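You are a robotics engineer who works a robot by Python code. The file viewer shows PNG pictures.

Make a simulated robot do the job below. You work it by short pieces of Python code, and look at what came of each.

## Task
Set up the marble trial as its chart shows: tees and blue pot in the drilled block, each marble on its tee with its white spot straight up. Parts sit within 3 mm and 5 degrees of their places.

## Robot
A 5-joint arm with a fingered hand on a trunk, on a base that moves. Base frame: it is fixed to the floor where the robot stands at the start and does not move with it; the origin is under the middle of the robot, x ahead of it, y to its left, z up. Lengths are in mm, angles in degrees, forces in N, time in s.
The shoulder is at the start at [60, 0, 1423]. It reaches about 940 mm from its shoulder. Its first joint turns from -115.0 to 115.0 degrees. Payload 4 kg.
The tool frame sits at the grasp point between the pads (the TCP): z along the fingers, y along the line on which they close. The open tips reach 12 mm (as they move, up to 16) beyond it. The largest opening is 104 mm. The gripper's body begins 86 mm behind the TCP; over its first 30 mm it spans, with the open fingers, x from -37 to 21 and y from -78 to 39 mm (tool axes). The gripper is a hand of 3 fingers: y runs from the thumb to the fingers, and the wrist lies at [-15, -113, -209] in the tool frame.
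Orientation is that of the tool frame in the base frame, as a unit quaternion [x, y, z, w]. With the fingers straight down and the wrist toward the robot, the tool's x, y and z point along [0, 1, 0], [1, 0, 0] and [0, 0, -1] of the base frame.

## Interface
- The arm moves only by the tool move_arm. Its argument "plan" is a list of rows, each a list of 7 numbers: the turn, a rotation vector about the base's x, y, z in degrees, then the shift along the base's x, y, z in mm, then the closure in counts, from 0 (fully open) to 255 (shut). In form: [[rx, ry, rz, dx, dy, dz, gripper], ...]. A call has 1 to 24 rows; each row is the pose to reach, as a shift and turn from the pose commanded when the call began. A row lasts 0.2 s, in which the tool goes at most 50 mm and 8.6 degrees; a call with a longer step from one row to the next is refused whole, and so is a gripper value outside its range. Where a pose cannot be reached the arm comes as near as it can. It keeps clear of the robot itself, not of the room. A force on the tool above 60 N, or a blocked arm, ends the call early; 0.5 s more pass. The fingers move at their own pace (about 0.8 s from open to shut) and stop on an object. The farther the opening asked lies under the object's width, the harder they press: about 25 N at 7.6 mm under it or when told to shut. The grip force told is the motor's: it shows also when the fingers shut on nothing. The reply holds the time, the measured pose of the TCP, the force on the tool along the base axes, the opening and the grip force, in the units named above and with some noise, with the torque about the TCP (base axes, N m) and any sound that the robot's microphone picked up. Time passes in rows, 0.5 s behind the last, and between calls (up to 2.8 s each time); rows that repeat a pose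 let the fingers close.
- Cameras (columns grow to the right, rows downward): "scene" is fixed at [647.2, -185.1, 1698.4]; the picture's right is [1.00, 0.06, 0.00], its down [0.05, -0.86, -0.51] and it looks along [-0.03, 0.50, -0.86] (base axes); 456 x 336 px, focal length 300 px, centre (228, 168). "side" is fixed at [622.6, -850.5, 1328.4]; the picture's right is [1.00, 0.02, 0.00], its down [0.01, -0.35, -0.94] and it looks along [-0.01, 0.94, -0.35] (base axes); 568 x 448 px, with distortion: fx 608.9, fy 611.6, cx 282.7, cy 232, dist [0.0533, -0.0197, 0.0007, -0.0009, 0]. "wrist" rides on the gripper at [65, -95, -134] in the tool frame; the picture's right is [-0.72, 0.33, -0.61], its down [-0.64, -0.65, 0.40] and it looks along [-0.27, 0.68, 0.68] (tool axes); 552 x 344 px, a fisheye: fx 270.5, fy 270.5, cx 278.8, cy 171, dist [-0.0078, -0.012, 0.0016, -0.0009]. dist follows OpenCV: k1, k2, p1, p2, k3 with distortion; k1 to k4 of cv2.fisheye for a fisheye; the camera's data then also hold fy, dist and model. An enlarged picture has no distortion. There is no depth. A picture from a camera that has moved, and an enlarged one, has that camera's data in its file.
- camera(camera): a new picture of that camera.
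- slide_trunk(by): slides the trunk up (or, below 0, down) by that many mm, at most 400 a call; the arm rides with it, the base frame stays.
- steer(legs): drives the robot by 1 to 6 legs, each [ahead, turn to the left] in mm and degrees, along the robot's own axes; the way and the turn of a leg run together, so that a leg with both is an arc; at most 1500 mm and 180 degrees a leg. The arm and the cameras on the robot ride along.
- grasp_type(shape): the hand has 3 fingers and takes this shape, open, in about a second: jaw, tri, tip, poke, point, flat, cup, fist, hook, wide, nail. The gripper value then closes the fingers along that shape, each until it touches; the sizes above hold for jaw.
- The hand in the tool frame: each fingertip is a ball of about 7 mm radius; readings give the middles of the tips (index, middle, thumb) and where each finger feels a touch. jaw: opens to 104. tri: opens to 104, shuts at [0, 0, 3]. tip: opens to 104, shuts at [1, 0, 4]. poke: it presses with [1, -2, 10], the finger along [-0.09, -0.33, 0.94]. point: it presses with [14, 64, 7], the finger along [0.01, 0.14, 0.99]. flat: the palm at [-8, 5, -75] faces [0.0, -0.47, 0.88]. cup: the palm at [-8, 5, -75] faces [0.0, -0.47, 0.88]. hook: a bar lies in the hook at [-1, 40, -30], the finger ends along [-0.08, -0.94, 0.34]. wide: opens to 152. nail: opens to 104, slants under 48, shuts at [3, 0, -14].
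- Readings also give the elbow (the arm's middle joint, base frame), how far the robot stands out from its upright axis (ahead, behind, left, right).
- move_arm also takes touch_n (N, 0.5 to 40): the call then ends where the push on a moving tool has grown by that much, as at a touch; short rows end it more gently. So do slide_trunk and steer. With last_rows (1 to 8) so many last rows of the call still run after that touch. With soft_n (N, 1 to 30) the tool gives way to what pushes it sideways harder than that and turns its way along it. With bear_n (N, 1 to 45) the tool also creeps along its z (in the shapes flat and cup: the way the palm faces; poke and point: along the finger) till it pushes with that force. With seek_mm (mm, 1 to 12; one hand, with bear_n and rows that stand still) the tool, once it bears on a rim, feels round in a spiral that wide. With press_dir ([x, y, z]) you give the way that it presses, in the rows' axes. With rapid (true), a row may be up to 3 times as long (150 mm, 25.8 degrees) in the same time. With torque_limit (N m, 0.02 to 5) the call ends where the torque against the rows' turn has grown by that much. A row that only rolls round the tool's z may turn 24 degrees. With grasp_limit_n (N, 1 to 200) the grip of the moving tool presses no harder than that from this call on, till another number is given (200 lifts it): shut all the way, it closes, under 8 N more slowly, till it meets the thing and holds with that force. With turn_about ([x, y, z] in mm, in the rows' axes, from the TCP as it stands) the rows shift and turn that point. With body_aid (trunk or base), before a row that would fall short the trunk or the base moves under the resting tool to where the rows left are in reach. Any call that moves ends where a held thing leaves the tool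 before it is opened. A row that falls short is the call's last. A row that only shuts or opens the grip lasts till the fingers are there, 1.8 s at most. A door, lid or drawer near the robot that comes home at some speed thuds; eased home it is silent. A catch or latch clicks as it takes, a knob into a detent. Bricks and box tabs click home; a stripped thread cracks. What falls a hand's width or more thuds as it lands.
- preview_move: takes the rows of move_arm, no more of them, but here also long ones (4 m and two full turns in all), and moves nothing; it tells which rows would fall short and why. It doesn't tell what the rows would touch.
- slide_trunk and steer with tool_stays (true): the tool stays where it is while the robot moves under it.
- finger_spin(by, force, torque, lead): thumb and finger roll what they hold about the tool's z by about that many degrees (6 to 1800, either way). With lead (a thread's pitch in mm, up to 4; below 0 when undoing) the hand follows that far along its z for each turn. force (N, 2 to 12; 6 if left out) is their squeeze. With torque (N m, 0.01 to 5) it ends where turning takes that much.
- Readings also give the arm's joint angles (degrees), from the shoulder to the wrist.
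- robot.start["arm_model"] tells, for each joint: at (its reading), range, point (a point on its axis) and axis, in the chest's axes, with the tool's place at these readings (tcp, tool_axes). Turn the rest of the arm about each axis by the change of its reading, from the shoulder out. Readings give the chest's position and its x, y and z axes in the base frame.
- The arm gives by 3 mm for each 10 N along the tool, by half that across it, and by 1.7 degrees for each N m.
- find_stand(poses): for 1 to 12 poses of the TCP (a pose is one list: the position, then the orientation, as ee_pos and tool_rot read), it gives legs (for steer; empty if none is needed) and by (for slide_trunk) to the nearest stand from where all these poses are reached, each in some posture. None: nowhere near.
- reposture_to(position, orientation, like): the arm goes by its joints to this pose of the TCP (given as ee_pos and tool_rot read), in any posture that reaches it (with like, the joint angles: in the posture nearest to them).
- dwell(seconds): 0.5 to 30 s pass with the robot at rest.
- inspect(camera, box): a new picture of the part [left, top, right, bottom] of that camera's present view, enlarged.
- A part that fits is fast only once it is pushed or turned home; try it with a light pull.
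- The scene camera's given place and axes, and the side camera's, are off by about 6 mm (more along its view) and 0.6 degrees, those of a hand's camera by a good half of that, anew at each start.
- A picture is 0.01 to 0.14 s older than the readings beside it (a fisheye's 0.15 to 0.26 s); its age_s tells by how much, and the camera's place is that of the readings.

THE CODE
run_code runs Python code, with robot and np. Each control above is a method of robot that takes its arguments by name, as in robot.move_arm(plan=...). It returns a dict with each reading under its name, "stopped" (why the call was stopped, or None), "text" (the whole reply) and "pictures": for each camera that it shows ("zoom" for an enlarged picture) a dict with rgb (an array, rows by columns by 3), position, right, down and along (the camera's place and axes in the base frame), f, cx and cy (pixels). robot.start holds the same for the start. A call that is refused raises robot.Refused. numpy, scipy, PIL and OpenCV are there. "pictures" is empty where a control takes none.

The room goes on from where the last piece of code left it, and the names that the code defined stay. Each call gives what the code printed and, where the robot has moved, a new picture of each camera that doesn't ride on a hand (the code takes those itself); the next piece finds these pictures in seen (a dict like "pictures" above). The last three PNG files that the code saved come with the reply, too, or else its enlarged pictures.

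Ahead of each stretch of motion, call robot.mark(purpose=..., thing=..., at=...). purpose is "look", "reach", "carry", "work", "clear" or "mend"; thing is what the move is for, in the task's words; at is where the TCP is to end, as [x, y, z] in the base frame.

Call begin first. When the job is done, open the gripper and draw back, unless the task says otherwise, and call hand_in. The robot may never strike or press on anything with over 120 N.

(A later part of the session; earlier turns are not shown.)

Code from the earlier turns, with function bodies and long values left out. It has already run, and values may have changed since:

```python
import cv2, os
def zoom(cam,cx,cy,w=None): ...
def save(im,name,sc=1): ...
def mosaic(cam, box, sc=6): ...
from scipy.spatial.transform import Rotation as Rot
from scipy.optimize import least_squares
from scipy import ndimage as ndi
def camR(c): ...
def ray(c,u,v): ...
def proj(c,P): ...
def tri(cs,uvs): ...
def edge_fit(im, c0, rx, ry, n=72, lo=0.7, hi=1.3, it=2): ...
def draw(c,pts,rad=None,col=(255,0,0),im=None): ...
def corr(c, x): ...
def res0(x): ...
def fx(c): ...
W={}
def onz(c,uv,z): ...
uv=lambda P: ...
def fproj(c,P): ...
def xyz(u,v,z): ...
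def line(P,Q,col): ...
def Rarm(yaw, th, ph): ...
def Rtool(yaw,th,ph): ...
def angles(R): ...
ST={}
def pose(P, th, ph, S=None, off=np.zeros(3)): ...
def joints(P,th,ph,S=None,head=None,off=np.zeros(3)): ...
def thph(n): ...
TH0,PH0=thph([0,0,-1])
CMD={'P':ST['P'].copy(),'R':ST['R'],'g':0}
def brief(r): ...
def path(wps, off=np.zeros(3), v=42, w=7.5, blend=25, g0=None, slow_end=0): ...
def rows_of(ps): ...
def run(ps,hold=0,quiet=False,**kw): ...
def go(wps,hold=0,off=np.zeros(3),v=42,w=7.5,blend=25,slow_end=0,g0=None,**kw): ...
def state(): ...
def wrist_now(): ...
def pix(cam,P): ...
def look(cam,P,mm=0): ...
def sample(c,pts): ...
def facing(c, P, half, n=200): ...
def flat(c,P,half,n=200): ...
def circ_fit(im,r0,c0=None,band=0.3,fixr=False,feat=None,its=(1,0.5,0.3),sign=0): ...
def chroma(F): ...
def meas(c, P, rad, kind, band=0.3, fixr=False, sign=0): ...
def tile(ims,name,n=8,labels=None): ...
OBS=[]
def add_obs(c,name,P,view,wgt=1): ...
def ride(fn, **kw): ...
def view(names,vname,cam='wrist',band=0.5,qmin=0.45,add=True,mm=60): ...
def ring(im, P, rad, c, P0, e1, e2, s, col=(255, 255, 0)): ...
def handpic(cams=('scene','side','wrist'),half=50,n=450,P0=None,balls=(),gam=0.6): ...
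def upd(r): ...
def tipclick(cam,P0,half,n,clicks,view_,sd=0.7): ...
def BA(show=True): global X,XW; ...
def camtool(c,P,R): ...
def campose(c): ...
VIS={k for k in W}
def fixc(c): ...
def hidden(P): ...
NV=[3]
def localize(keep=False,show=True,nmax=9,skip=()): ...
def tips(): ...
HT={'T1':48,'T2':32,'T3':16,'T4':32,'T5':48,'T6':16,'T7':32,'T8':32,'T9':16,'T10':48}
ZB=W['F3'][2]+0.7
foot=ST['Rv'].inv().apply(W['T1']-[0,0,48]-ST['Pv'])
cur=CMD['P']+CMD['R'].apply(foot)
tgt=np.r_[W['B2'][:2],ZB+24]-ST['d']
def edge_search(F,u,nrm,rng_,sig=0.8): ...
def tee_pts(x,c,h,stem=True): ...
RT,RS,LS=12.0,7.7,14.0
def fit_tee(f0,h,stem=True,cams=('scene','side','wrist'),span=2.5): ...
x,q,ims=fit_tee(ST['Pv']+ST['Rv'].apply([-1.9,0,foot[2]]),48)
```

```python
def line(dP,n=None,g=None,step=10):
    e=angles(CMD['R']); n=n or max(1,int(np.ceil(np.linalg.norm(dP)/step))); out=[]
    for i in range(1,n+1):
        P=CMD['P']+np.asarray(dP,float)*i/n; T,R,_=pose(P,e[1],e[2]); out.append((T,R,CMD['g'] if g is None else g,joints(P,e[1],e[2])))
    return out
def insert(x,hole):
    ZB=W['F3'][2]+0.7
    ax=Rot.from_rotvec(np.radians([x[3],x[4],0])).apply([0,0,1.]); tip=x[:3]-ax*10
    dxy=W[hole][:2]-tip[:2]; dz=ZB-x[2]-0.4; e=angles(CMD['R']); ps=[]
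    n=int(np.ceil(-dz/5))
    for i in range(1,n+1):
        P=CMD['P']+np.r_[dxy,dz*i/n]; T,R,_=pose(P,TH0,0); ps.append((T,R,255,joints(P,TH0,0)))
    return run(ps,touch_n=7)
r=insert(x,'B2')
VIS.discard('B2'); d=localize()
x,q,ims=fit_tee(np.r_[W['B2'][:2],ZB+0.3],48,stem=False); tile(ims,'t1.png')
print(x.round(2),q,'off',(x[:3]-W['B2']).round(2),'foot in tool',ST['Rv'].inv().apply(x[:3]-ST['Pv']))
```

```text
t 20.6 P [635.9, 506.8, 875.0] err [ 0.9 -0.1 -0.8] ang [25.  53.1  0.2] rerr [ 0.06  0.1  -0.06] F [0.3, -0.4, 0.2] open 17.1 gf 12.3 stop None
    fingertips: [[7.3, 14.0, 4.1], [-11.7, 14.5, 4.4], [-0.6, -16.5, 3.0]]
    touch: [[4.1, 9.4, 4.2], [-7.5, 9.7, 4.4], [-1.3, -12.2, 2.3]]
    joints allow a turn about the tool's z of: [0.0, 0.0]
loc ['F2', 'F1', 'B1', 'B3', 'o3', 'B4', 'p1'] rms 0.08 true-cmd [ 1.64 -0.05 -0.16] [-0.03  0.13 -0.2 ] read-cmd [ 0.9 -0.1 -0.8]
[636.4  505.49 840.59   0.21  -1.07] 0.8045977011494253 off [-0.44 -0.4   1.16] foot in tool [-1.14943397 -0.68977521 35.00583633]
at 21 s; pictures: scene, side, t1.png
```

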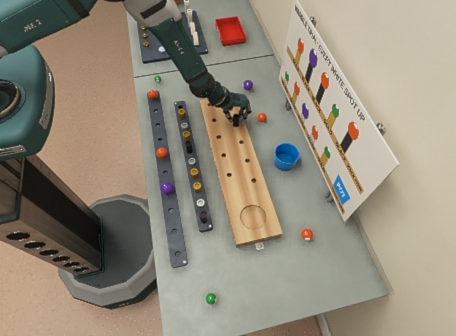

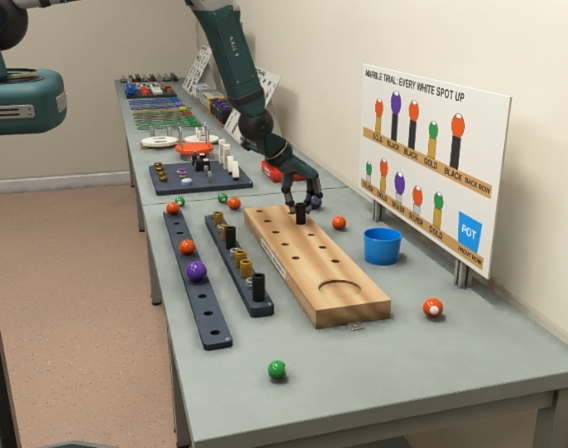

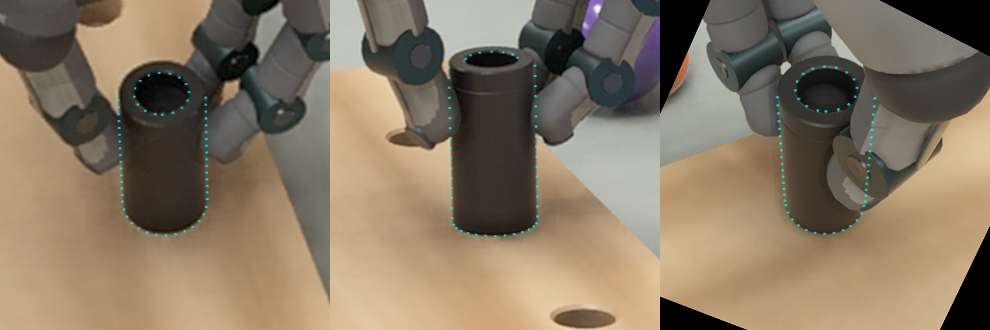

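```python
HOLD={48:35.,32:22.,16:13.5}; COL={48:'black',32:'gold',16:'silver'}
RACK={k for k in HT if k!='T1'}; PLACED={'B2':48}
ZB=840.2; DAVG=np.array([1.4,0.3,-0.5]); OT=np.array([-1.0,-0.7,0])
HANDPICS=[]
def keep_hand(tag):
    P=ST['Pv']+ST['Rv'].apply([0,-30,-80])
    HANDPICS.append((tag,ST['Pv'].copy(),ST['Rv'],np.array(ST['r']['fingertips']),[look(cam,P,330) for cam in('scene','side')]))
keep_hand('tee')
def top_on_way(A,B,rad,skip=()):
    tops=[ZB]
    for k,P,z in [(k,W[k],W[k][2]) for k in RACK]+[(k,W[k],ZB+h) for k,h in PLACED.items()]:
        if k in skip: continue
        ab=(B-A)[:2]; t=np.clip((P-A)[:2]@ab/(ab@ab),0,1)
        if np.linalg.norm((P-A)[:2]-t*ab)<rad+12: tops.append(z)
    return max(tops)
def fetch_tee(k,hole,prev):
    h=HT[k]; nm=COL[h]+' tee'; G=W[k]-[0,0,h-HOLD[h]]-DAVG
    cur=CMD['P']+CMD['R'].apply(OT)
    robot.mark(purpose='clear',thing=prev,at=(CMD['P']+[0,0,35]).round(0).tolist())
    run([(CMD['P'],CMD['R'],155)],quiet=True)
    robot.mark(purpose='reach',thing=nm,at=G.round(0).tolist())
    z=top_on_way(cur,G,40)+11+14
    ps=path([(np.r_[cur[:2],z],TH0,0,155),(np.r_[G[:2],z],TH0,0,150),(G,TH0,0,150)],off=OT,blend=16,slow_end=2)
    ps+=[(ps[-1][0],ps[-1][1],150),(ps[-1][0],ps[-1][1],255)]
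    r=run(ps,grasp_limit_n=12)
    VIS.discard(k); RACK.discard(k)
    assert r['stopped'] is None and 14<r['opening']<24 and len(r.get('touch',[]))==3,'grasp'
    d=localize(show=False); foot=ST['Rv'].inv().apply(W[k]-[0,0,h]-ST['Pv']); print('foot at grasp',foot.round(2),'d',d.round(2))
    foot[:2]=OT[:2]
    robot.mark(purpose='carry',thing=nm,at=(W[hole]+[0,0,HOLD[h]]).round(0).tolist())
    cur=CMD['P']+CMD['R'].apply(foot); tgt=np.r_[W[hole][:2],ZB+21]-DAVG
    z=max(top_on_way(cur,tgt,14)+14+12,top_on_way(cur,tgt,32)+10+11-HOLD[h],ZB+36)
    r=go([(np.r_[cur[:2],z],TH0,0,255),(np.r_[tgt[:2],z],TH0,0,255),(tgt,TH0,0,255)],off=foot,hold=2,blend=18,slow_end=2)
    d=localize(keep=True,skip=[hole])
    x,q,ims=fit_tee(ST['Pv']+ST['Rv'].apply(foot),h); tile(ims,'t1.png')
    print(x.round(2),round(q,2),'off',(x[:3]-W[hole]).round(2),'foot in tool',ST['Rv'].inv().apply(x[:3]-ST['Pv']).round(2))
    return x,q
print([k for k in ST['r']])
x,q=fetch_tee('T2','B1','black tee')
```

```text
['stopped', 'text', 'time_s', 'ee_pos', 'tool_rot', 'wrist_force', 'ft_torque', 'opening', 'grasp_force', 'shape', 'fingertips', 'touch', 'joint angles', 'elbow', "joints allow a turn about the tool's z of", 'trunk travel left (down, up)', 'robot x, y, heading', 'stands out', 'chest position', 'chest axes', 'pictures']
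t 25.9 P [434.5, 544.4, 842.9] err [ 0.5 -0.9 -1.4] ang [40.7 53.   0.2] rerr [ 0.05  0.1  -0.16] F [1.3, 1.7, 0.2] open 15.2 gf 9.6 stop None
    mean force: [0.47, 0.51, 0.29]
    fingertips: [[6.8, 12.2, 4.9], [-11.0, 12.8, 4.6], [-0.3, -17.8, 3.0]]
    touch: [[3.1, 7.2, 4.5], [-8.6, 8.9, 3.4], [-1.5, -13.5, 2.6]]
    joints allow a turn about the tool's z of: [0.0, 0.0]
foot at grasp [-0.89 -0.29 22.03] d [ 1.2   0.02 -0.48]
t 28.1 P [613.5, 580.4, 882.3] err [ 0.7 -0.9 -1.4] ang [32.2 53.3 -0.3] rerr [-0.3   0.16  0.18] F [0.5, 0.2, -1.0] open 14.3 gf 12.0 stop None
    mean force: [0.42, 0.02, -0.96]
    fingertips: [[7.2, 12.5, 3.6], [-11.0, 12.8, 4.6], [-0.3, -17.8, 3.0]]
    touch: [[2.6, 8.7, 4.2], [-8.9, 9.3, 3.4], [-1.4, -12.6, 2.5]]
    joints allow a turn about the tool's z of: [0.0, 0.0]
loc ['F1', 'p1'] rms 0.02 true-cmd [ 1.94 -0.55 -1.52] [-0.27  0.04  0.11] read-cmd [ 0.7 -0.9 -1.4]
[613.47 576.81 860.63  -0.25  -0.02] 0.78 off [-0.62 -3.58 21.2 ] foot in tool [-2.61 -3.08 21.6 ]
at 28 s; pictures: scene, side, t1.png
```

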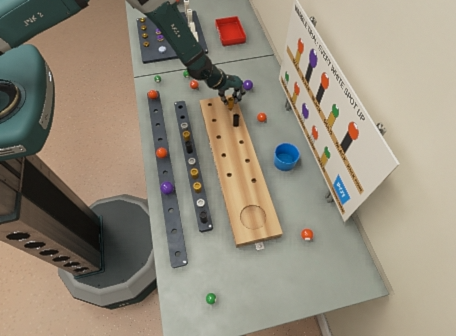

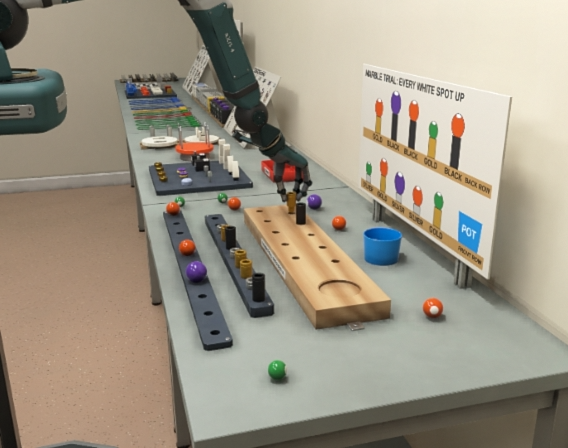

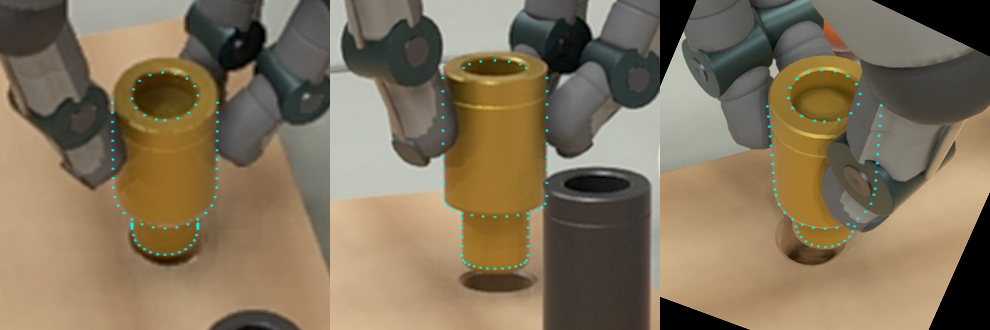

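```python
def insert(x,hole,h):
    ax=Rot.from_rotvec(np.radians([x[3],x[4],0])).apply([0,0,1.]); tip=x[:3]-ax*10
    dxy=W[hole][:2]-tip[:2]; dz=ZB-x[2]-0.6; ps=[]
    zs=np.r_[-1.5,np.linspace(-1.5,dz,5)[1:]]
    for z in zs:
        P=CMD['P']+np.r_[dxy,z]; T,R,_=pose(P,TH0,0); ps.append((T,R,255,joints(P,TH0,0)))
    r=run(ps,touch_n=7)
    VIS.discard(hole); d=localize(show=False)
    x2,q,ims=fit_tee(np.r_[W[hole][:2],ZB+0.3],h,stem=False); tile(ims,'t2.png')
    print('seat',(x2[:3]-np.r_[W[hole][:2],ZB]).round(2),x2[3:].round(1),round(q,2),'d',d.round(2))
    ok=abs(x2[2]-ZB)<1.3 and np.linalg.norm(x2[:2]-W[hole][:2])<1.5
    if ok: PLACED[hole]=h
    return ok
ok=insert(x,'B1',32); OT=np.array([-1.7,-1.7,0])
if ok: x,q=fetch_tee('T4','F2','gold tee')
```

```text
t 29.6 P [613.6, 584.1, 861.3] err [ 0.2 -0.8 -1.4] ang [32.5 53.3 -0. ] rerr [-0.15  0.21 -0.02] F [0.2, -0.1, -0.3] open 14.3 gf 11.8 stop None
    fingertips: [[7.2, 12.5, 3.6], [-11.0, 12.8, 4.6], [-0.3, -17.8, 3.0]]
    touch: [[3.3, 8.3, 4.9], [-9.5, 9.6, 4.2], [-0.4, -13.1, 2.8]]
    joints allow a turn about the tool's z of: [0.0, 0.0]
seat [-0.12  0.5   0.76] [ 0.1 -0.3] 0.87 d [ 2.   -0.06 -0.54]
t 34.5 P [466.7, 447.5, 841.7] err [ 1.4  0.8 -2.8] ang [27.3 53.1  0.2] rerr [ 0.06  0.1  -0.2 ] F [0.1, 0.4, -0.1] open 18.0 gf 12.1 stop None
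    mean force: [0.03, 0.12, 0.12]
    fingertips: [[6.1, 13.9, 3.9], [-11.2, 14.9, 2.7], [-0.6, -18.0, 2.7]]
    touch: [[3.9, 10.2, 3.6], [-7.6, 9.9, 3.0], [0.0, -12.0, 2.9]]
    joints allow a turn about the tool's z of: [0.0, 0.0]
foot at grasp [-0.56 -1.79 21.48] d [ 2.07 -0.62 -1.03]
t 36.4 P [556.1, 523.9, 880.1] err [ 0.4 -0.4 -3.1] ang [30.3 53.2  0.2] rerr [ 0.01  0.25 -0.25] F [0.6, 0.2, -1.1] open 17.2 gf 11.9 stop None
    mean force: [0.3, -0.09, -0.18]
    fingertips: [[6.1, 13.9, 3.9], [-10.9, 14.5, 3.5], [-0.7, -17.4, 1.5]]
    touch: [[4.0, 8.6, 3.5], [-7.4, 10.1, 2.1], [-1.1, -12.3, 2.9]]
    joints allow a turn about the tool's z of: [0.0, 0.0]
loc ['F1', 'F3', 'o2', 'B4', 'p1'] rms 0.14 true-cmd [ 1.25 -0.7  -1.22] [-0.22  0.48 -0.23] read-cmd [ 0.4 -0.4 -3.1]
[555.38 521.1  861.08  -1.41   1.06] 0.84 off [-1.11 -1.15 21.65] foot in tool [-1.37 -2.4  20.91]
at 36 s; pictures: scene, side, t2.png, t1.png
```

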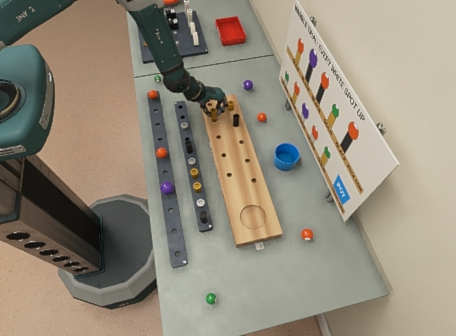

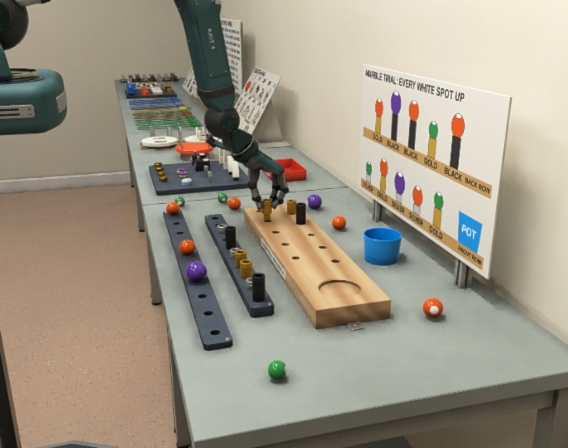

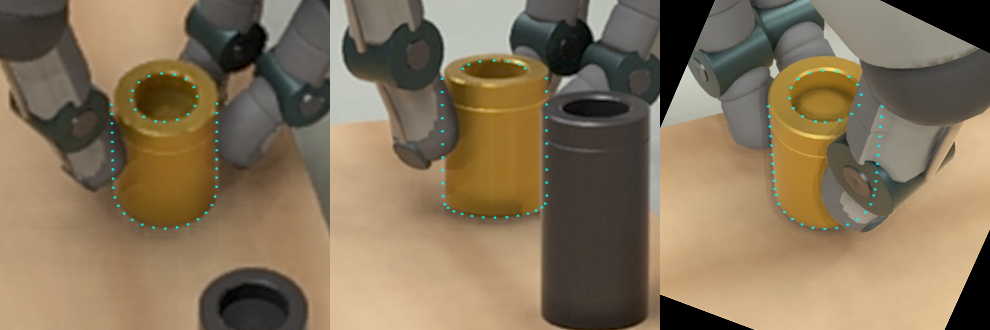

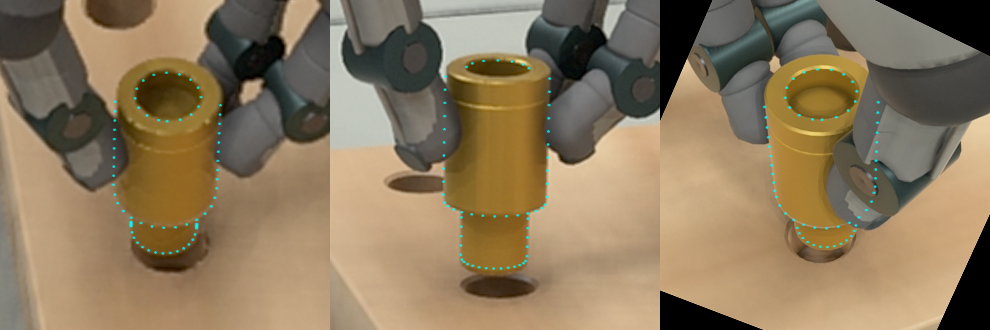

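```python
import inspect as _i
def insert(x,hole,h):
    ax=Rot.from_rotvec(np.radians([x[3],x[4],0])).apply([0,0,1.]); tip=x[:3]-ax*10
    dxy=W[hole][:2]-tip[:2]; dz=ZB-x[2]-1.2; ps=[]
    zs=np.r_[-1.5,np.linspace(-1.5,dz,5)[1:]]
    for z in zs:
        P=CMD['P']+np.r_[dxy,z]; T,R,_=pose(P,TH0,0); ps.append((T,R,255,joints(P,TH0,0)))
    r=run(ps,touch_n=7)
    VIS.discard(hole); d=localize(show=False)
    x2,q,ims=fit_tee(np.r_[W[hole][:2],ZB+0.3],h,stem=False); tile(ims,'t2.png')
    print('seat',(x2[:3]-np.r_[W[hole][:2],ZB]).round(2),x2[3:].round(1),round(q,2),'d',d.round(2))
    ok=abs(x2[2]-ZB)<1.3 and np.linalg.norm(x2[:2]-W[hole][:2])<1.5 and (r['stopped'] is None)
    if ok: PLACED[hole]=h
    return ok
ok=insert(x,'F2',32)
if ok: x,q=fetch_tee('T3','F1','gold tee')
```

```text
t 37.8 P [556.8, 525.4, 860.4] err [-0.2 -0.3 -0.7] ang [30.5 53.3  0.4] rerr [ 0.07  0.35 -0.25] F [-0.1, -0.1, -0.1] open 16.9 gf 11.5 stop None
    fingertips: [[6.1, 13.9, 3.9], [-10.9, 14.5, 3.5], [-1.0, -18.6, 2.5]]
    touch: [[3.8, 9.1, 4.0], [-8.5, 8.8, 3.1], [-1.5, -11.6, 3.0]]
    joints allow a turn about the tool's z of: [0.0, 0.0]
seat [0.22 0.51 0.3 ] [-1.8  0.9] 0.86 d [ 1.33 -0.06  0.62]
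t 42.3 P [450.4, 497.0, 834.6] err [ 0.5  0.6 -1.4] ang [34.3 53.   0.3] rerr [ 0.15  0.05 -0.3 ] F [-0.8, 1.0, 0.1] open 15.6 gf 6.0 stop None
    mean force: [-0.19, 0.3, 0.3]
    fingertips: [[5.7, 13.0, 5.1], [-10.8, 15.0, 3.5], [0.2, -19.5, 2.3]]
    touch: [[2.8, 9.2, 4.9], [-7.8, 10.2, 3.8], [-0.4, -13.0, 4.3]]
    joints allow a turn about the tool's z of: [0.0, 0.0]
foot at grasp [-1.41 -1.53 13.63] d [ 1.44 -0.04 -0.37]
t 44.3 P [533.9, 598.7, 874.0] err [ 1.3 -0.2 -1.3] ang [38.2 53.4 -0.1] rerr [-0.26  0.25  0.01] F [-0.4, 0.8, -0.6] open 14.1 gf 12.1 stop None
    mean force: [0.06, -0.31, -0.36]
    fingertips: [[6.9, 11.0, 3.9], [-10.8, 15.0, 3.5], [-1.1, -16.7, 2.9]]
    touch: [[3.5, 7.9, 4.8], [-7.9, 11.1, 3.5], [-1.4, -12.4, 4.7]]
    joints allow a turn about the tool's z of: [0.0, 0.0]
loc ['o2', 'g2', 'B3', 'p1'] rms 0.15 true-cmd [ 1.87  0.02 -0.72] [-0.39  0.3  -0.03] read-cmd [ 1.3 -0.2 -1.3]
[535.31 593.35 860.72  -7.12  -1.72] 0.85 off [ 1.55 -3.46 21.29] foot in tool [-4.84 -2.7  13.93]
at 44 s; pictures: scene, side, t2.png, t1.png
```

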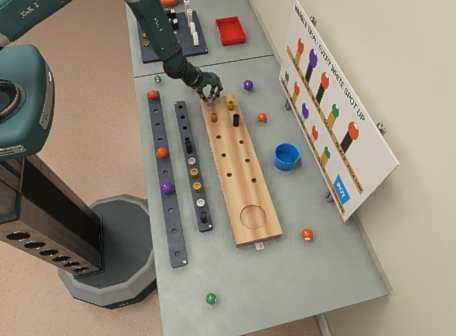

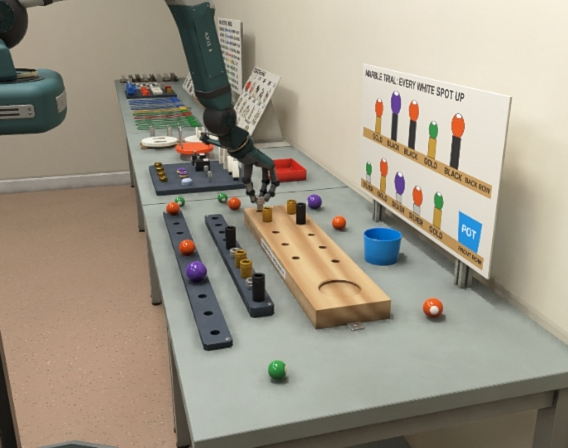

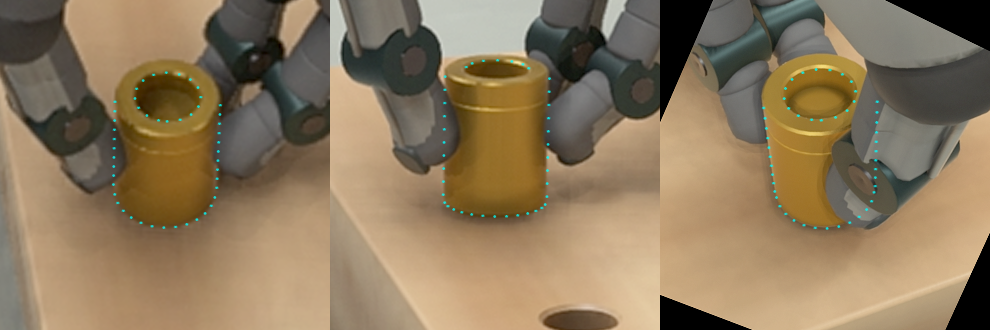

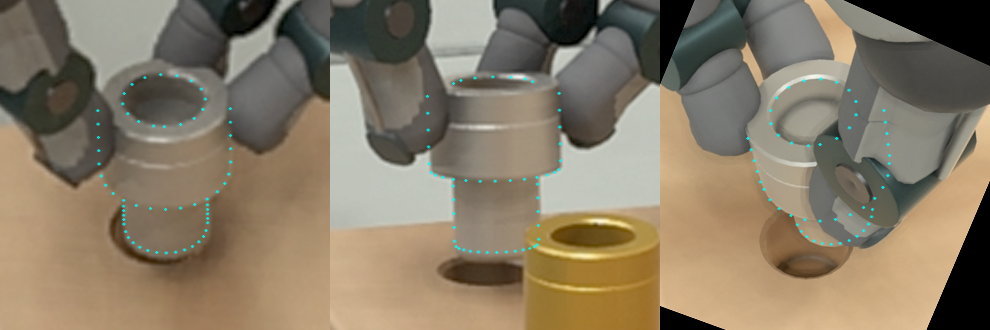

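```python
LS=15.0
_ft=fit_tee
src=None
def fit_tee(f0,h,stem=True,cams=('scene','side','wrist'),span=2.5,tilt0=(0,0)):
    cs=[look(cam,f0+[0,0,h/2-7],h+45) for cam in cams]; cs=[fixc(c) for c in cs if c is not None]
    Fs=[cv2.GaussianBlur(np.sqrt(c['rgb'].astype(np.float32))*16,(0,0),0.8) for c in cs]
    x=np.r_[f0,tilt0].astype(float)
    def geo(c,x):
        P,T=tee_pts(x,c,h,stem); u=proj(c,P); t=proj(c,P+T*0.1)-u; t/=np.linalg.norm(t,axis=1,keepdims=True); nr=np.stack([t[:,1],-t[:,0]],-1)
        N=np.cross(T,P-c['position']); N/=np.linalg.norm(N,axis=1,keepdims=True)
        k=np.linalg.norm(proj(c,P+0.1*N)-u,axis=1)*10
        return P,u,nr,k
    for sp in (span,1.05):
        g=np.arange(-sp,sp+.01,0.35); G=np.stack(np.meshgrid(g,g,g,indexing='ij'),-1).reshape(-1,3); sc=np.zeros(len(G))
        for c,F in zip(cs,Fs):
            P,u,nr,k=geo(c,x); Fb=cv2.GaussianBlur(F.mean(2),(0,0),max(0.5,0.2*k.mean())); gy,gx=np.gradient(Fb)
            uu=proj(c,P[None]+G[:,None]); co=[uu[...,1].ravel(),uu[...,0].ravel()]
            v=np.abs(ndi.map_coordinates(gx,co,order=1).reshape(len(G),-1)*nr[:,0]+ndi.map_coordinates(gy,co,order=1).reshape(len(G),-1)*nr[:,1])*k
            sc+=np.tanh(v/40).sum(1)
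        x[:3]+=G[(sc-0.1*(G**2).sum(1)).argmax()]; x0=x.copy()
        for rg in (1.0,0.8,0.6):
            data=[]
            for c,F in zip(cs,Fs):
                P,u,nr,k=geo(c,x); o,g=edge_search(F,u,nr,rg*k); data.append((u+nr*o[:,None],nr,np.clip(g*k/40,0,1)/k,len(P)))
            def res(x):
                r=[]
                for c,(tg,nr,wg,n) in zip(cs,data):
                    P,_=tee_pts(x,c,h,stem)
                    r.append(((proj(c,P)-tg)*nr).sum(1)*wg if len(P)==n else np.zeros(n))
                return np.concatenate(r+[(x-x0)*[.1,.1,.1,.07,.07]])
            s=least_squares(res,x,loss='soft_l1',f_scale=0.15); x=s.x
    ims=[]
    for c in cs:
        Pm=x[:3]+[0,0,h/2-7]; im,e1,e2,sc_=facing(c,Pm,h/2+22,330); im=np.ascontiguousarray((255*(im/255.)**0.7).astype(np.uint8))
        for p in tee_pts(x,c,h,stem)[0]: ring(im,p,0.15,c,Pm,e1,e2,sc_,(0,255,255))
        ims.append(im)
    return x,(np.abs(s.fun[:-5])<0.25).mean(),ims
x,q,ims=fit_tee(x[:3],16,tilt0=x[3:]); print(x.round(2),q)
def tee_plan(x,hole,zs):
    # poses that stand the held tee upright with its foot at heights zs over the hole
    ax=Rot.from_rotvec(np.radians([x[3],x[4],0])).apply([0,0,1.])
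    n=CMD['R'].inv().apply(ax); th,ph=thph(n); foot=CMD['R'].inv().apply(x[:3]-ST['d']-CMD['P']); ps=[]
    for z in zs:
        P=np.r_[W[hole][:2],z]-ST['d']; T,R,_=pose(P,th,ph,off=foot); ps.append((T,R,255,joints(P,th,ph,off=foot)))
    return ps,foot,th,ph
ps,foot,th,ph=tee_plan(x,'F1',[ZB+19]); print(th,ph,foot)
r=go([(np.r_[W['F1'][:2],ZB+19]-ST['d'],th,ph,255)],off=foot,hold=1)
d=localize(keep=True,skip=['F1'])
x,q,ims=fit_tee(ST['Pv']+ST['Rv'].apply(foot),16); tile(ims,'t1.png'); print(x.round(2),q,'off',(x[:3]-W['F1']).round(2))
```

```text
[535.36 593.21 860.75  -7.78  -1.94] 0.8922155688622755
49.13680287990435 11.196825312669516 [-5.00305127 -2.86620805 13.85846771]
t 45.4 P [533.7, 601.0, 872.3] err [ 1.6  0.4 -2.1] ang [37.6 49.1 11.1] rerr [-0.03 -0.02 -0.16] F [1.2, 0.4, 0.1] open 14.6 gf 12.1 stop None
    fingertips: [[6.9, 11.0, 3.9], [-10.8, 15.0, 3.5], [1.0, -16.9, 3.1]]
    touch: [[3.9, 8.1, 5.5], [-9.0, 10.2, 4.2], [-0.2, -12.3, 2.4]]
    joints allow a turn about the tool's z of: [0.0, 0.0]
loc ['o2', 'g2', 'p1'] rms 0.25 true-cmd [ 1.1  -0.41 -2.24] [-0.63 -0.12  0.71] read-cmd [ 1.6  0.4 -2.1]
[533.14 596.83 858.54  -1.11  -0.24] 0.8203592814371258 off [-0.62  0.02 19.11]
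at 45 s; pictures: scene, side, t1.png
```

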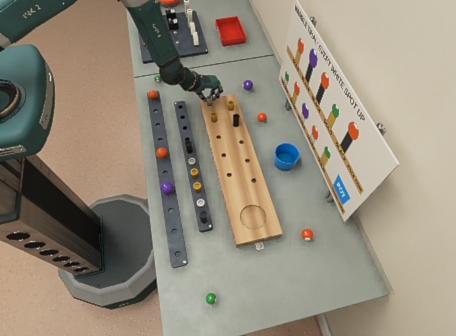

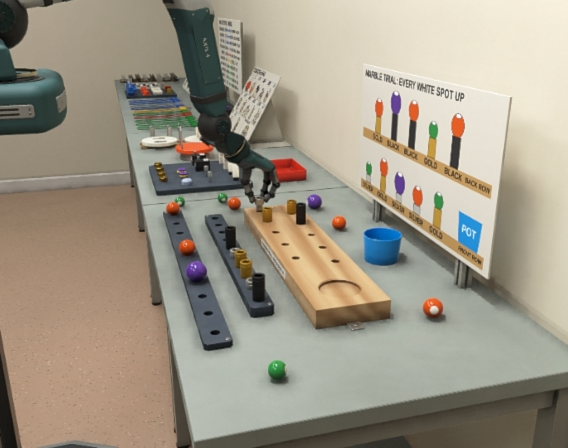

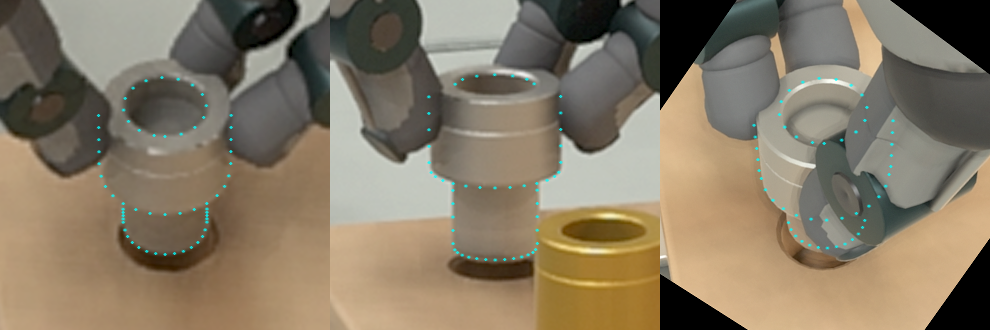

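```python
OBS[:]=[o for o in OBS if o['view']!=f'w{NV[0]}']
def insert(x,hole,h):
    z0=x[2]-1.5
    ps,foot,th,ph=tee_plan(x,hole,np.linspace(z0,ZB-1.0,5))
    r=run(ps,touch_n=7)
    VIS.discard(hole); d=localize(show=False)
    x2,q,ims=fit_tee(np.r_[W[hole][:2],ZB+0.3],h,stem=False); tile(ims,'t2.png')
    print('seat',(x2[:3]-np.r_[W[hole][:2],ZB]).round(2),x2[3:].round(1),round(q,2),'d',d.round(2))
    ok=abs(x2[2]-ZB)<1.3 and np.linalg.norm(x2[:2]-W[hole][:2])<1.5 and (r['stopped'] is None)
    if ok: PLACED[hole]=h
    return ok
def fetch_tee(k,hole,prev):
    h=HT[k]; nm=COL[h]+' tee'; G=W[k]-[0,0,h-HOLD[h]]-DAVG
    cur=CMD['P']+CMD['R'].apply(OT); e=angles(CMD['R'])
    robot.mark(purpose='clear',thing=prev,at=(CMD['P']+[0,0,35]).round(0).tolist())
    run([(CMD['P'],CMD['R'],155)],quiet=True)
    robot.mark(purpose='reach',thing=nm,at=G.round(0).tolist())
    z=top_on_way(cur,G,40)+11+14
    ps=path([(np.r_[cur[:2],z],e[1],e[2],155),(np.r_[G[:2],z],TH0,0,150),(G,TH0,0,150)],off=OT,blend=16,slow_end=2)
    ps+=[(ps[-1][0],ps[-1][1],150)]+[(ps[-1][0],ps[-1][1],255)]*3
    r=run(ps,grasp_limit_n=12)
    VIS.discard(k); RACK.discard(k)
    assert r['stopped'] is None and 12<r['opening']<24 and len(r.get('touch',[]))==3,'grasp'
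    if r['grasp_force']<10.5: r=run([ps[-1]])
    d=localize(show=False); foot=ST['Rv'].inv().apply(W[k]-[0,0,h]-ST['Pv']); print('foot at grasp',foot.round(2),'d',d.round(2))
    foot[:2]=(OT[:2]+foot[:2])/2
    robot.mark(purpose='carry',thing=nm,at=(W[hole]+[0,0,HOLD[h]]).round(0).tolist())
    cur=CMD['P']+CMD['R'].apply(foot); tgt=np.r_[W[hole][:2],ZB+22]-DAVG
    z=max(top_on_way(cur,tgt,14)+15+12,top_on_way(cur,tgt,32)+10+11-HOLD[h],ZB+37)
    r=go([(np.r_[cur[:2],z],TH0,0,255),(np.r_[tgt[:2],z],TH0,0,255),(tgt,TH0,0,255)],off=foot,hold=2,blend=18,slow_end=2)
    d=localize(keep=True,skip=[hole])
    x,q,ims=fit_tee(ST['Pv']+ST['Rv'].apply(foot),h); tile(ims,'t1.png')
    print(x.round(2),round(q,2),'off',(x[:3]-W[hole]).round(2),'foot in tool',ST['Rv'].inv().apply(x[:3]-ST['Pv']).round(2))
    return x,q
ok=insert(x,'F1',16)
if ok: x,q=fetch_tee('T5','B3','silver tee')
```

```text
t 46.8 P [534.8, 601.4, 853.8] err [ 1.9  1.1 -1.4] ang [37.6 48.5 12.8] rerr [ 0.09 -0.08 -0.07] F [-1.0, -1.0, 0.6] open 14.7 gf 11.9 stop None
    fingertips: [[6.9, 11.0, 3.9], [-10.8, 15.0, 3.5], [1.0, -16.9, 3.1]]
    touch: [[4.8, 8.0, 4.6], [-9.4, 10.3, 3.8], [0.3, -12.0, 3.7]]
    joints allow a turn about the tool's z of: [0.0, 0.0]
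seat [0.72 1.   0.08] [ 1.2 -1. ] 0.85 d [1.52 0.87 0.54]
t 52.0 P [480.2, 397.7, 856.0] err [-0.5  0.8 -1.3] ang [19.9 53.3  0.1] rerr [-0.06  0.32 -0.23] F [0.9, 0.6, 1.1] open 13.7 gf 9.0 stop None
    mean force: [-0.06, 0.17, 0.26]
    fingertips: [[6.8, 12.8, 5.1], [-10.3, 14.0, 3.7], [-0.3, -17.8, 2.8]]
    touch: [[4.8, 9.1, 4.6], [-8.0, 9.5, 4.7], [-1.3, -12.8, 2.7]]
    joints allow a turn about the tool's z of: [0.0, 0.0]
t 52.7 P [480.4, 397.7, 855.8] err [-0.3  0.8 -1.5] ang [19.8 53.2  0. ] rerr [-0.03  0.16 -0.23] F [0.3, -0.4, 0.4] open 14.3 gf 10.9 stop None
    mean force: [0.34, 0.09, -0.01]
    fingertips: [[7.1, 11.9, 5.2], [-11.5, 14.3, 3.3], [-0.3, -17.8, 2.8]]
    touch: [[4.4, 8.6, 5.9], [-7.5, 9.0, 4.5], [-1.5, -12.4, 2.7]]
    joints allow a turn about the tool's z of: [0.0, 0.0]
foot at grasp [-1.3  -1.44 33.91] d [ 1.38 -0.13 -1.59]
t 54.9 P [660.4, 432.3, 893.9] err [ 1.2 -0.4 -2.7] ang [17.1 53.1 -0.4] rerr [-0.26  0.04  0.1 ] F [-0.9, -0.4, -1.2] open 13.2 gf 11.6 stop None
    mean force: [0.14, -0.03, -0.73]
    fingertips: [[7.1, 11.9, 5.2], [-11.7, 14.1, 4.3], [-0.3, -17.8, 2.8]]
    touch: [[5.0, 9.1, 4.6], [-8.2, 10.1, 4.0], [-0.9, -11.4, 2.3]]
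    joints allow a turn about the tool's z of: [0.0, 0.0]
loc ['F3', 'o3', 'B5', 'o5'] rms 0.10 true-cmd [ 2.66 -1.17 -1.32] [-0.26  0.07  0.12] read-cmd [ 1.2 -0.4 -2.7]
[660.25 428.68 860.74  -0.52   0.19] 0.83 off [ 0.69 -2.43 21.32] foot in tool [-2.1  -2.31 34.57]
at 55 s; pictures: scene, side, t2.png, t1.png
```

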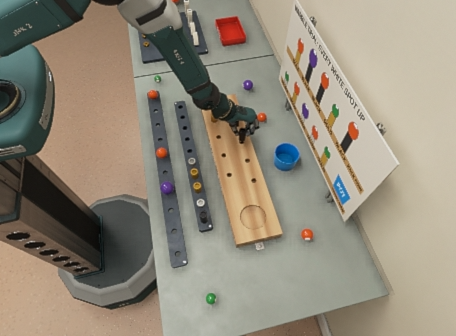

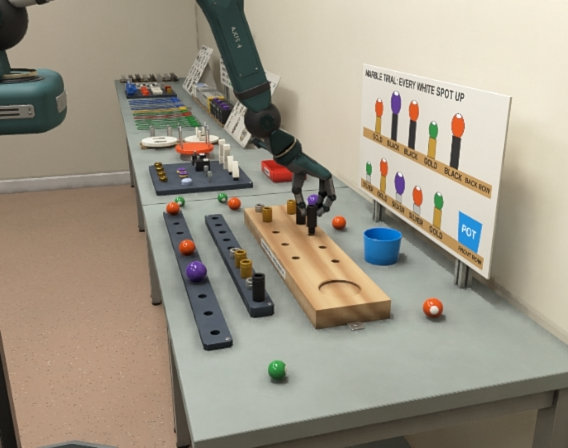

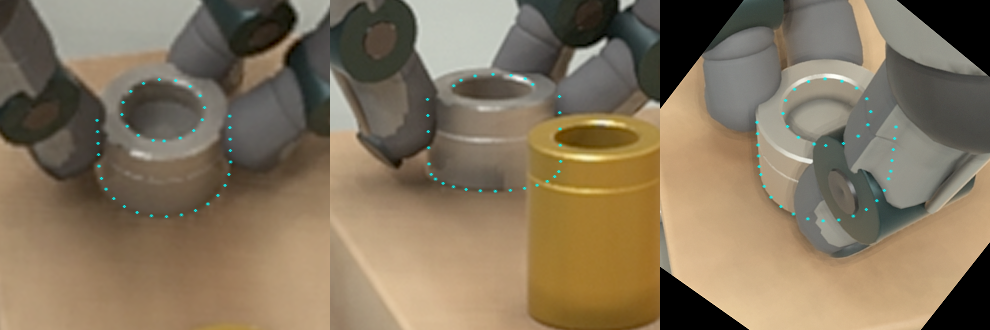

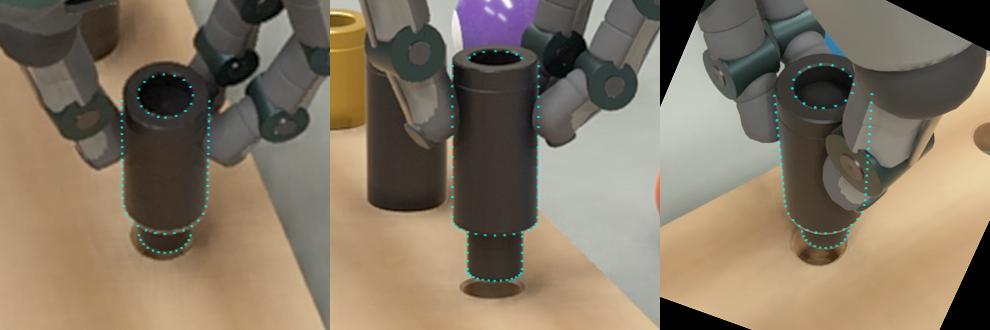

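```python
OT=np.array([-1.9,-2.1,0]); DAVG=np.array([1.7,-0.2,-0.9])
def good(x,q,hole): return q>0.7 and np.hypot(*x[3:])<3 and np.linalg.norm(x[:2]-W[hole][:2])<5
ok=insert(x,'B3',48)
if ok:
    x,q=fetch_tee('T7','B4','black tee')
    if good(x,q,'B4') and insert(x,'B4',32): x,q=fetch_tee('T6','F3','gold tee')
```

```text
t 56.4 P [658.8, 433.7, 873.2] err [ 0.4 -1.1 -1.9] ang [17.6 52.8  0.7] rerr [-0.02  0.11  0.08] F [0.4, -0.5, 1.8] open 13.1 gf 11.6 stop None
    fingertips: [[7.1, 11.9, 5.2], [-11.7, 14.1, 4.3], [-0.3, -17.8, 2.8]]
    touch: [[4.6, 7.8, 5.6], [-7.3, 10.0, 3.8], [-1.2, -12.3, 2.5]]
    joints allow a turn about the tool's z of: [0.0, 0.0]
seat [-0.4   0.24  0.11] [-0.6 -0.6] 0.75 d [ 2.05 -0.64 -0.52]
t 61.7 P [512.8, 297.7, 842.8] err [ 1.3 -0.3 -1.6] ang [ 5.4 53.  -0. ] rerr [-0.   -0.    0.06] F [0.0, -0.8, -0.7] open 17.0 gf 8.8 stop None
    mean force: [0.08, -0.16, 0.12]
    fingertips: [[7.0, 16.6, 4.2], [-11.0, 15.0, 3.9], [0.3, -15.8, 3.0]]
    touch: [[4.0, 10.2, 4.0], [-8.5, 10.6, 4.4], [-0.4, -11.5, 2.5]]
    joints allow a turn about the tool's z of: [0.0, 0.0]
t 62.0 P [512.8, 297.7, 842.8] err [ 1.3 -0.3 -1.6] ang [ 5.4 53.  -0. ] rerr [-0.   -0.    0.06] F [-0.1, -0.3, -0.2] open 16.9 gf 8.8 stop None
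    mean force: [-0.61, -0.19, 0.15]
    fingertips: [[7.0, 16.6, 4.2], [-11.0, 15.0, 3.9], [0.3, -15.8, 3.0]]
    touch: [[3.9, 11.2, 4.8], [-8.3, 10.8, 4.7], [-0.1, -10.8, 2.6]]
    joints allow a turn about the tool's z of: [0.0, 0.0]
foot at grasp [-0.63 -2.38 21.96] d [ 2.18 -1.41 -0.95]
t 64.1 P [683.9, 358.3, 882.6] err [ 1.4  0.1 -2.5] ang [ 9.7 53.1  0.1] rerr [ 0.07  0.09 -0.07] F [-0.4, -0.3, -1.1] open 16.6 gf 7.8 stop None
    mean force: [0.12, 0.13, -0.65]
    fingertips: [[5.5, 14.9, 2.3], [-11.0, 15.0, 3.9], [0.3, -15.8, 3.0]]
    touch: [[4.3, 11.4, 3.5], [-8.1, 10.7, 4.2], [0.3, -11.2, 3.5]]
    joints allow a turn about the tool's z of: [0.0, 0.0]
loc ['F4', 'F3', 'o3', 'o5'] rms 0.12 true-cmd [ 1.87 -0.48 -0.67] [-0.05  0.06 -0.05] read-cmd [ 1.4  0.1 -2.5]
[683.97 356.17 862.35   0.5    1.24] 0.89 off [ 1.72 -0.22 22.92] foot in tool [-1.45 -0.68 22.03]
t 65.7 P [681.6, 359.3, 860.7] err [ 1.3  0.7 -1.2] ang [ 9.7 52.  -1.1] rerr [ 0.01  0.14 -0.14] F [-0.1, 0.2, -0.8] open 16.7 gf 8.2 stop None
    fingertips: [[5.5, 14.9, 2.3], [-11.0, 15.0, 3.9], [0.3, -15.8, 3.0]]
    touch: [[3.9, 11.3, 2.9], [-9.1, 11.0, 4.2], [0.2, -10.5, 2.3]]
    joints allow a turn about the tool's z of: [0.0, 0.0]
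seat [ 0.43 -0.16 -0.14] [ 0.1 -0.4] 0.91 d [ 2.53 -0.76 -0.55]
t 70.7 P [497.7, 346.2, 835.0] err [ 1.5 -1.1 -1.8] ang [12.7 53.  -0. ] rerr [-0.   -0.    0.08] F [-0.1, -0.2, 0.9] open 14.5 gf 8.3 stop None
    mean force: [0.27, -0.21, 0.11]
    fingertips: [[6.2, 13.1, 4.0], [-10.6, 14.0, 4.1], [0.2, -17.7, 3.3]]
    touch: [[2.8, 8.7, 3.8], [-9.0, 8.8, 4.2], [-0.9, -13.0, 3.9]]
    joints allow a turn about the tool's z of: [0.0, 0.0]
t 71.0 P [497.8, 346.3, 835.2] err [ 1.6 -1.  -1.6] ang [12.7 53.  -0. ] rerr [-0.   -0.    0.08] F [-0.1, 0.0, 0.8] open 13.9 gf 7.6 stop None
    mean force: [-0.45, -0.05, 0.88]
    fingertips: [[6.2, 13.1, 4.0], [-10.6, 14.0, 4.1], [0.2, -17.7, 3.3]]
    touch: [[3.4, 8.4, 4.6], [-8.7, 8.6, 3.6], [-1.5, -12.9, 5.2]]
    joints allow a turn about the tool's z of: [0.0, 0.0]
foot at grasp [-1.2  -2.02 13.08] d [ 1.77 -0.87 -1.33]
t 72.9 P [579.3, 449.5, 875.1] err [ 0.5 -0.5 -1.1] ang [21.8 53.4 -0. ] rerr [-0.16  0.38 -0.09] F [0.0, 1.2, -1.0] open 13.0 gf 11.7 stop None
    mean force: [0.16, -0.35, -0.23]
    fingertips: [[6.4, 10.7, 3.9], [-10.6, 14.0, 4.1], [-0.2, -17.2, 2.4]]
    touch: [[2.2, 7.8, 5.3], [-9.9, 10.3, 4.6], [-1.2, -12.0, 3.8]]
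    joints allow a turn about the tool's z of: [0.0, 0.0]
loc ['F5', 'o3', 'B5'] rms 0.06 true-cmd [ 2.19 -1.12 -1.15] [-0.18  0.26 -0.1 ] read-cmd [ 0.5 -0.5 -1.1]
[579.59 444.57 859.96  -0.45   0.35] 0.9 off [ 0.45 -3.02 20.52] foot in tool [-3.47 -2.79 15.09]
at 73 s; pictures: scene, side, t2.png, t1.png
```

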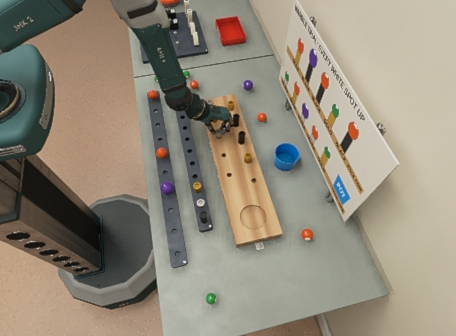

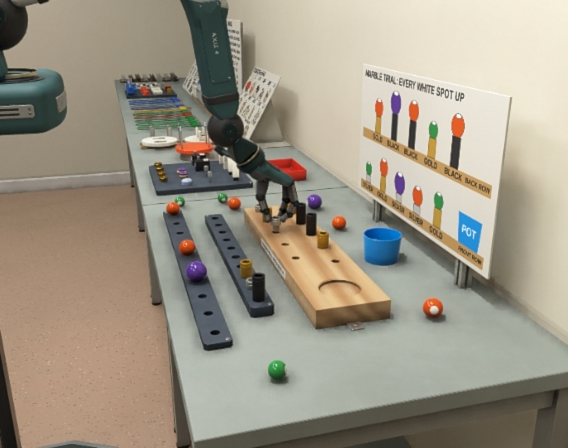

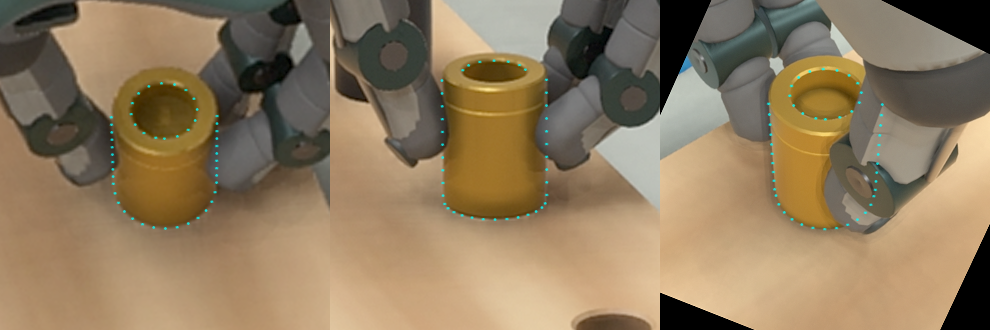

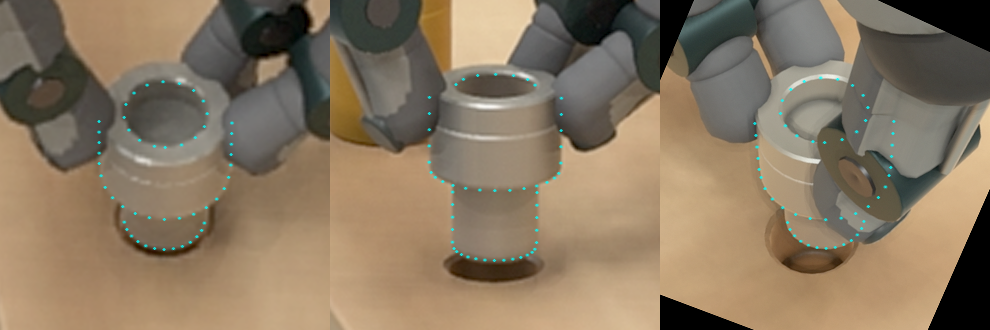

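```python
HOLD[16]=13.0; DAVG=np.array([1.9,-0.8,-1.0])
def fetch_tee(k,hole,prev):
    h=HT[k]; nm=COL[h]+' tee'; G=W[k]-[0,0,h-HOLD[h]]-DAVG
    cur=CMD['P']+CMD['R'].apply(OT); e=angles(CMD['R'])
    robot.mark(purpose='clear',thing=prev,at=(CMD['P']+[0,0,35]).round(0).tolist())
    run([(CMD['P'],CMD['R'],155)],quiet=True)
    robot.mark(purpose='reach',thing=nm,at=G.round(0).tolist())
    z=top_on_way(cur,G,40)+11+14
    ps=path([(np.r_[cur[:2],z],e[1],e[2],155),(np.r_[G[:2],z],TH0,0,150),(G,TH0,0,150)],off=OT,blend=16,slow_end=2)
    ps+=[(ps[-1][0],ps[-1][1],150)]+[(ps[-1][0],ps[-1][1],255)]*2
    r=run(ps,grasp_limit_n=12)
    VIS.discard(k); RACK.discard(k)
    assert r['stopped'] is None and 12<r['opening']<24 and len(r.get('touch',[]))==3,'grasp'
    d=localize(show=False); foot=ST['Rv'].inv().apply(W[k]-[0,0,h]-ST['Pv']); print('foot at grasp',foot.round(2),'d',d.round(2))
    foot[:2]=OT[:2]
    robot.mark(purpose='carry',thing=nm,at=(W[hole]+[0,0,HOLD[h]]).round(0).tolist())
    cur=CMD['P']+CMD['R'].apply(foot); tgt=np.r_[W[hole][:2],ZB+22]-DAVG
    z=max(top_on_way(cur,tgt,14)+15+12,top_on_way(cur,tgt,32)+10+11-HOLD[h],ZB+37)
    r=go([(np.r_[cur[:2],z],TH0,0,255),(np.r_[tgt[:2],z],TH0,0,255),(tgt,TH0,0,255)],off=foot,hold=1,blend=18,slow_end=2)
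    d=localize(keep=True,skip=[hole])
    x,q,ims=fit_tee(ST['Pv']+ST['Rv'].apply(foot),h); tile(ims,'t1.png')
    print(x.round(2),round(q,2),'off',(x[:3]-W[hole]).round(2),'foot in tool',ST['Rv'].inv().apply(x[:3]-ST['Pv']).round(2))
    return x,q
ok=insert(x,'F3',16)
if ok:
    x,q=fetch_tee('T10','B5','silver tee')
    if good(x,q,'B5') and insert(x,'B5',48): x,q=fetch_tee('T9','F4','black tee')
```

```text
t 74.4 P [579.0, 452.2, 854.6] err [ 0.8 -0.7 -0.9] ang [22.1 52.5  0.4] rerr [-0.05 -0.07 -0.  ] F [-0.1, -1.0, 2.3] open 13.0 gf 11.5 stop None
    fingertips: [[6.4, 10.7, 3.9], [-10.6, 14.0, 4.1], [-0.2, -17.2, 2.4]]
    touch: [[2.9, 7.8, 4.7], [-8.3, 9.7, 5.0], [-0.5, -12.8, 5.1]]
    joints allow a turn about the tool's z of: [0.0, 0.0]
seat [-0.04  0.33 -0.11] [-0.1 -0.7] 0.9 d [ 2.01 -0.52 -0.43]
t 80.0 P [556.7, 147.9, 855.3] err [-0.7 -0.2 -2.5] ang [-14.2  53.2   0.2] rerr [ 0.18  0.14 -0.22] F [-0.2, -0.9, 0.4] open 14.3 gf 8.3 stop None
    mean force: [0.25, 0.13, 0.12]
    fingertips: [[7.4, 12.0, 4.1], [-10.1, 14.2, 4.4], [-0.7, -18.4, 3.5]]
    touch: [[4.7, 9.7, 3.6], [-9.3, 9.3, 4.4], [-0.2, -13.1, 2.8]]
    joints allow a turn about the tool's z of: [0.0, 0.0]
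foot at grasp [-1.03 -1.78 35.22] d [ 1.53 -1.66 -0.79]
t 82.3 P [705.8, 284.3, 896.0] err [ 0.7 -0.1 -2.4] ang [ 2.4 53.1  0.1] rerr [ 0.08  0.08 -0.02] F [0.0, 0.1, -0.6] open 13.7 gf 11.7 stop None
    fingertips: [[7.3, 10.7, 4.5], [-11.1, 13.2, 4.0], [-0.7, -18.4, 3.5]]
    touch: [[3.8, 7.7, 3.5], [-9.7, 9.2, 4.3], [-0.6, -13.4, 3.0]]
    joints allow a turn about the tool's z of: [0.0, 0.0]
loc ['F4', 'F5'] rms 0.09 true-cmd [ 1.55 -1.33 -1.24] [-0.08 -0.04 -0.04] read-cmd [ 0.7 -0.1 -2.4]
[704.31 279.67 862.72  -1.32   0.  ] 0.75 off [-0.7  -1.99 23.29] foot in tool [-3.3  -2.53 34.47]
t 83.7 P [706.3, 284.0, 872.9] err [ 0.4 -1.6 -2.1] ang [ 2.3 53.   2.1] rerr [-0.03  0.05  0.05] F [-0.7, -0.1, 0.4] open 13.7 gf 12.1 stop None
    fingertips: [[7.3, 10.7, 4.5], [-11.1, 13.2, 4.0], [-0.7, -18.4, 3.5]]
    touch: [[4.2, 8.4, 4.8], [-8.9, 8.6, 4.0], [-0.2, -13.2, 3.1]]
    joints allow a turn about the tool's z of: [0.0, 0.0]
seat [ 0.56 -0.17  0.75] [-0.2  0.4] 0.81 d [ 2.56 -0.97  1.85]
t 88.8 P [543.6, 198.8, 834.4] err [ 1.5  1.  -2. ] ang [-8.2 53.2  0.2] rerr [ 0.17  0.15 -0.15] F [-0.2, 0.0, 1.1] open 15.2 gf 8.2 stop None
    mean force: [0.06, 0.16, 0.09]
    fingertips: [[6.2, 13.3, 4.4], [-12.3, 11.8, 5.0], [0.9, -19.1, 2.6]]
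    touch: [[3.2, 8.7, 4.4], [-9.0, 7.8, 4.9], [0.3, -13.5, 4.3]]
    joints allow a turn about the tool's z of: [0.0, 0.0]
foot at grasp [-2.11 -2.91 12.26] d [ 2.75 -0.78 -1.74]
t 90.9 P [602.1, 375.4, 872.9] err [ 0.5 -0.7 -2.6] ang [13.3 53.4 -0.1] rerr [-0.13  0.39  0.16] F [-2.0, -0.9, 0.1] open 15.9 gf 7.8 stop None
    fingertips: [[6.0, 12.5, 3.2], [-10.5, 11.2, 3.2], [-0.2, -20.6, 2.3]]
    touch: [[3.3, 8.0, 3.9], [-8.2, 7.7, 4.1], [0.0, -14.5, 3.4]]
    joints allow a turn about the tool's z of: [0.0, 0.0]
loc [] rms 0.00 true-cmd [ 0.11 -0.11 -2.47] [-0.11  0.42  0.08] read-cmd [ 0.5 -0.7 -2.6]
[600.31 372.93 861.39   0.23  -1.89] 0.85 off [-1.6  -0.04 21.95] foot in tool [-2.64 -2.   11.61]
at 91 s; pictures: scene, side, t2.png, t1.png
```

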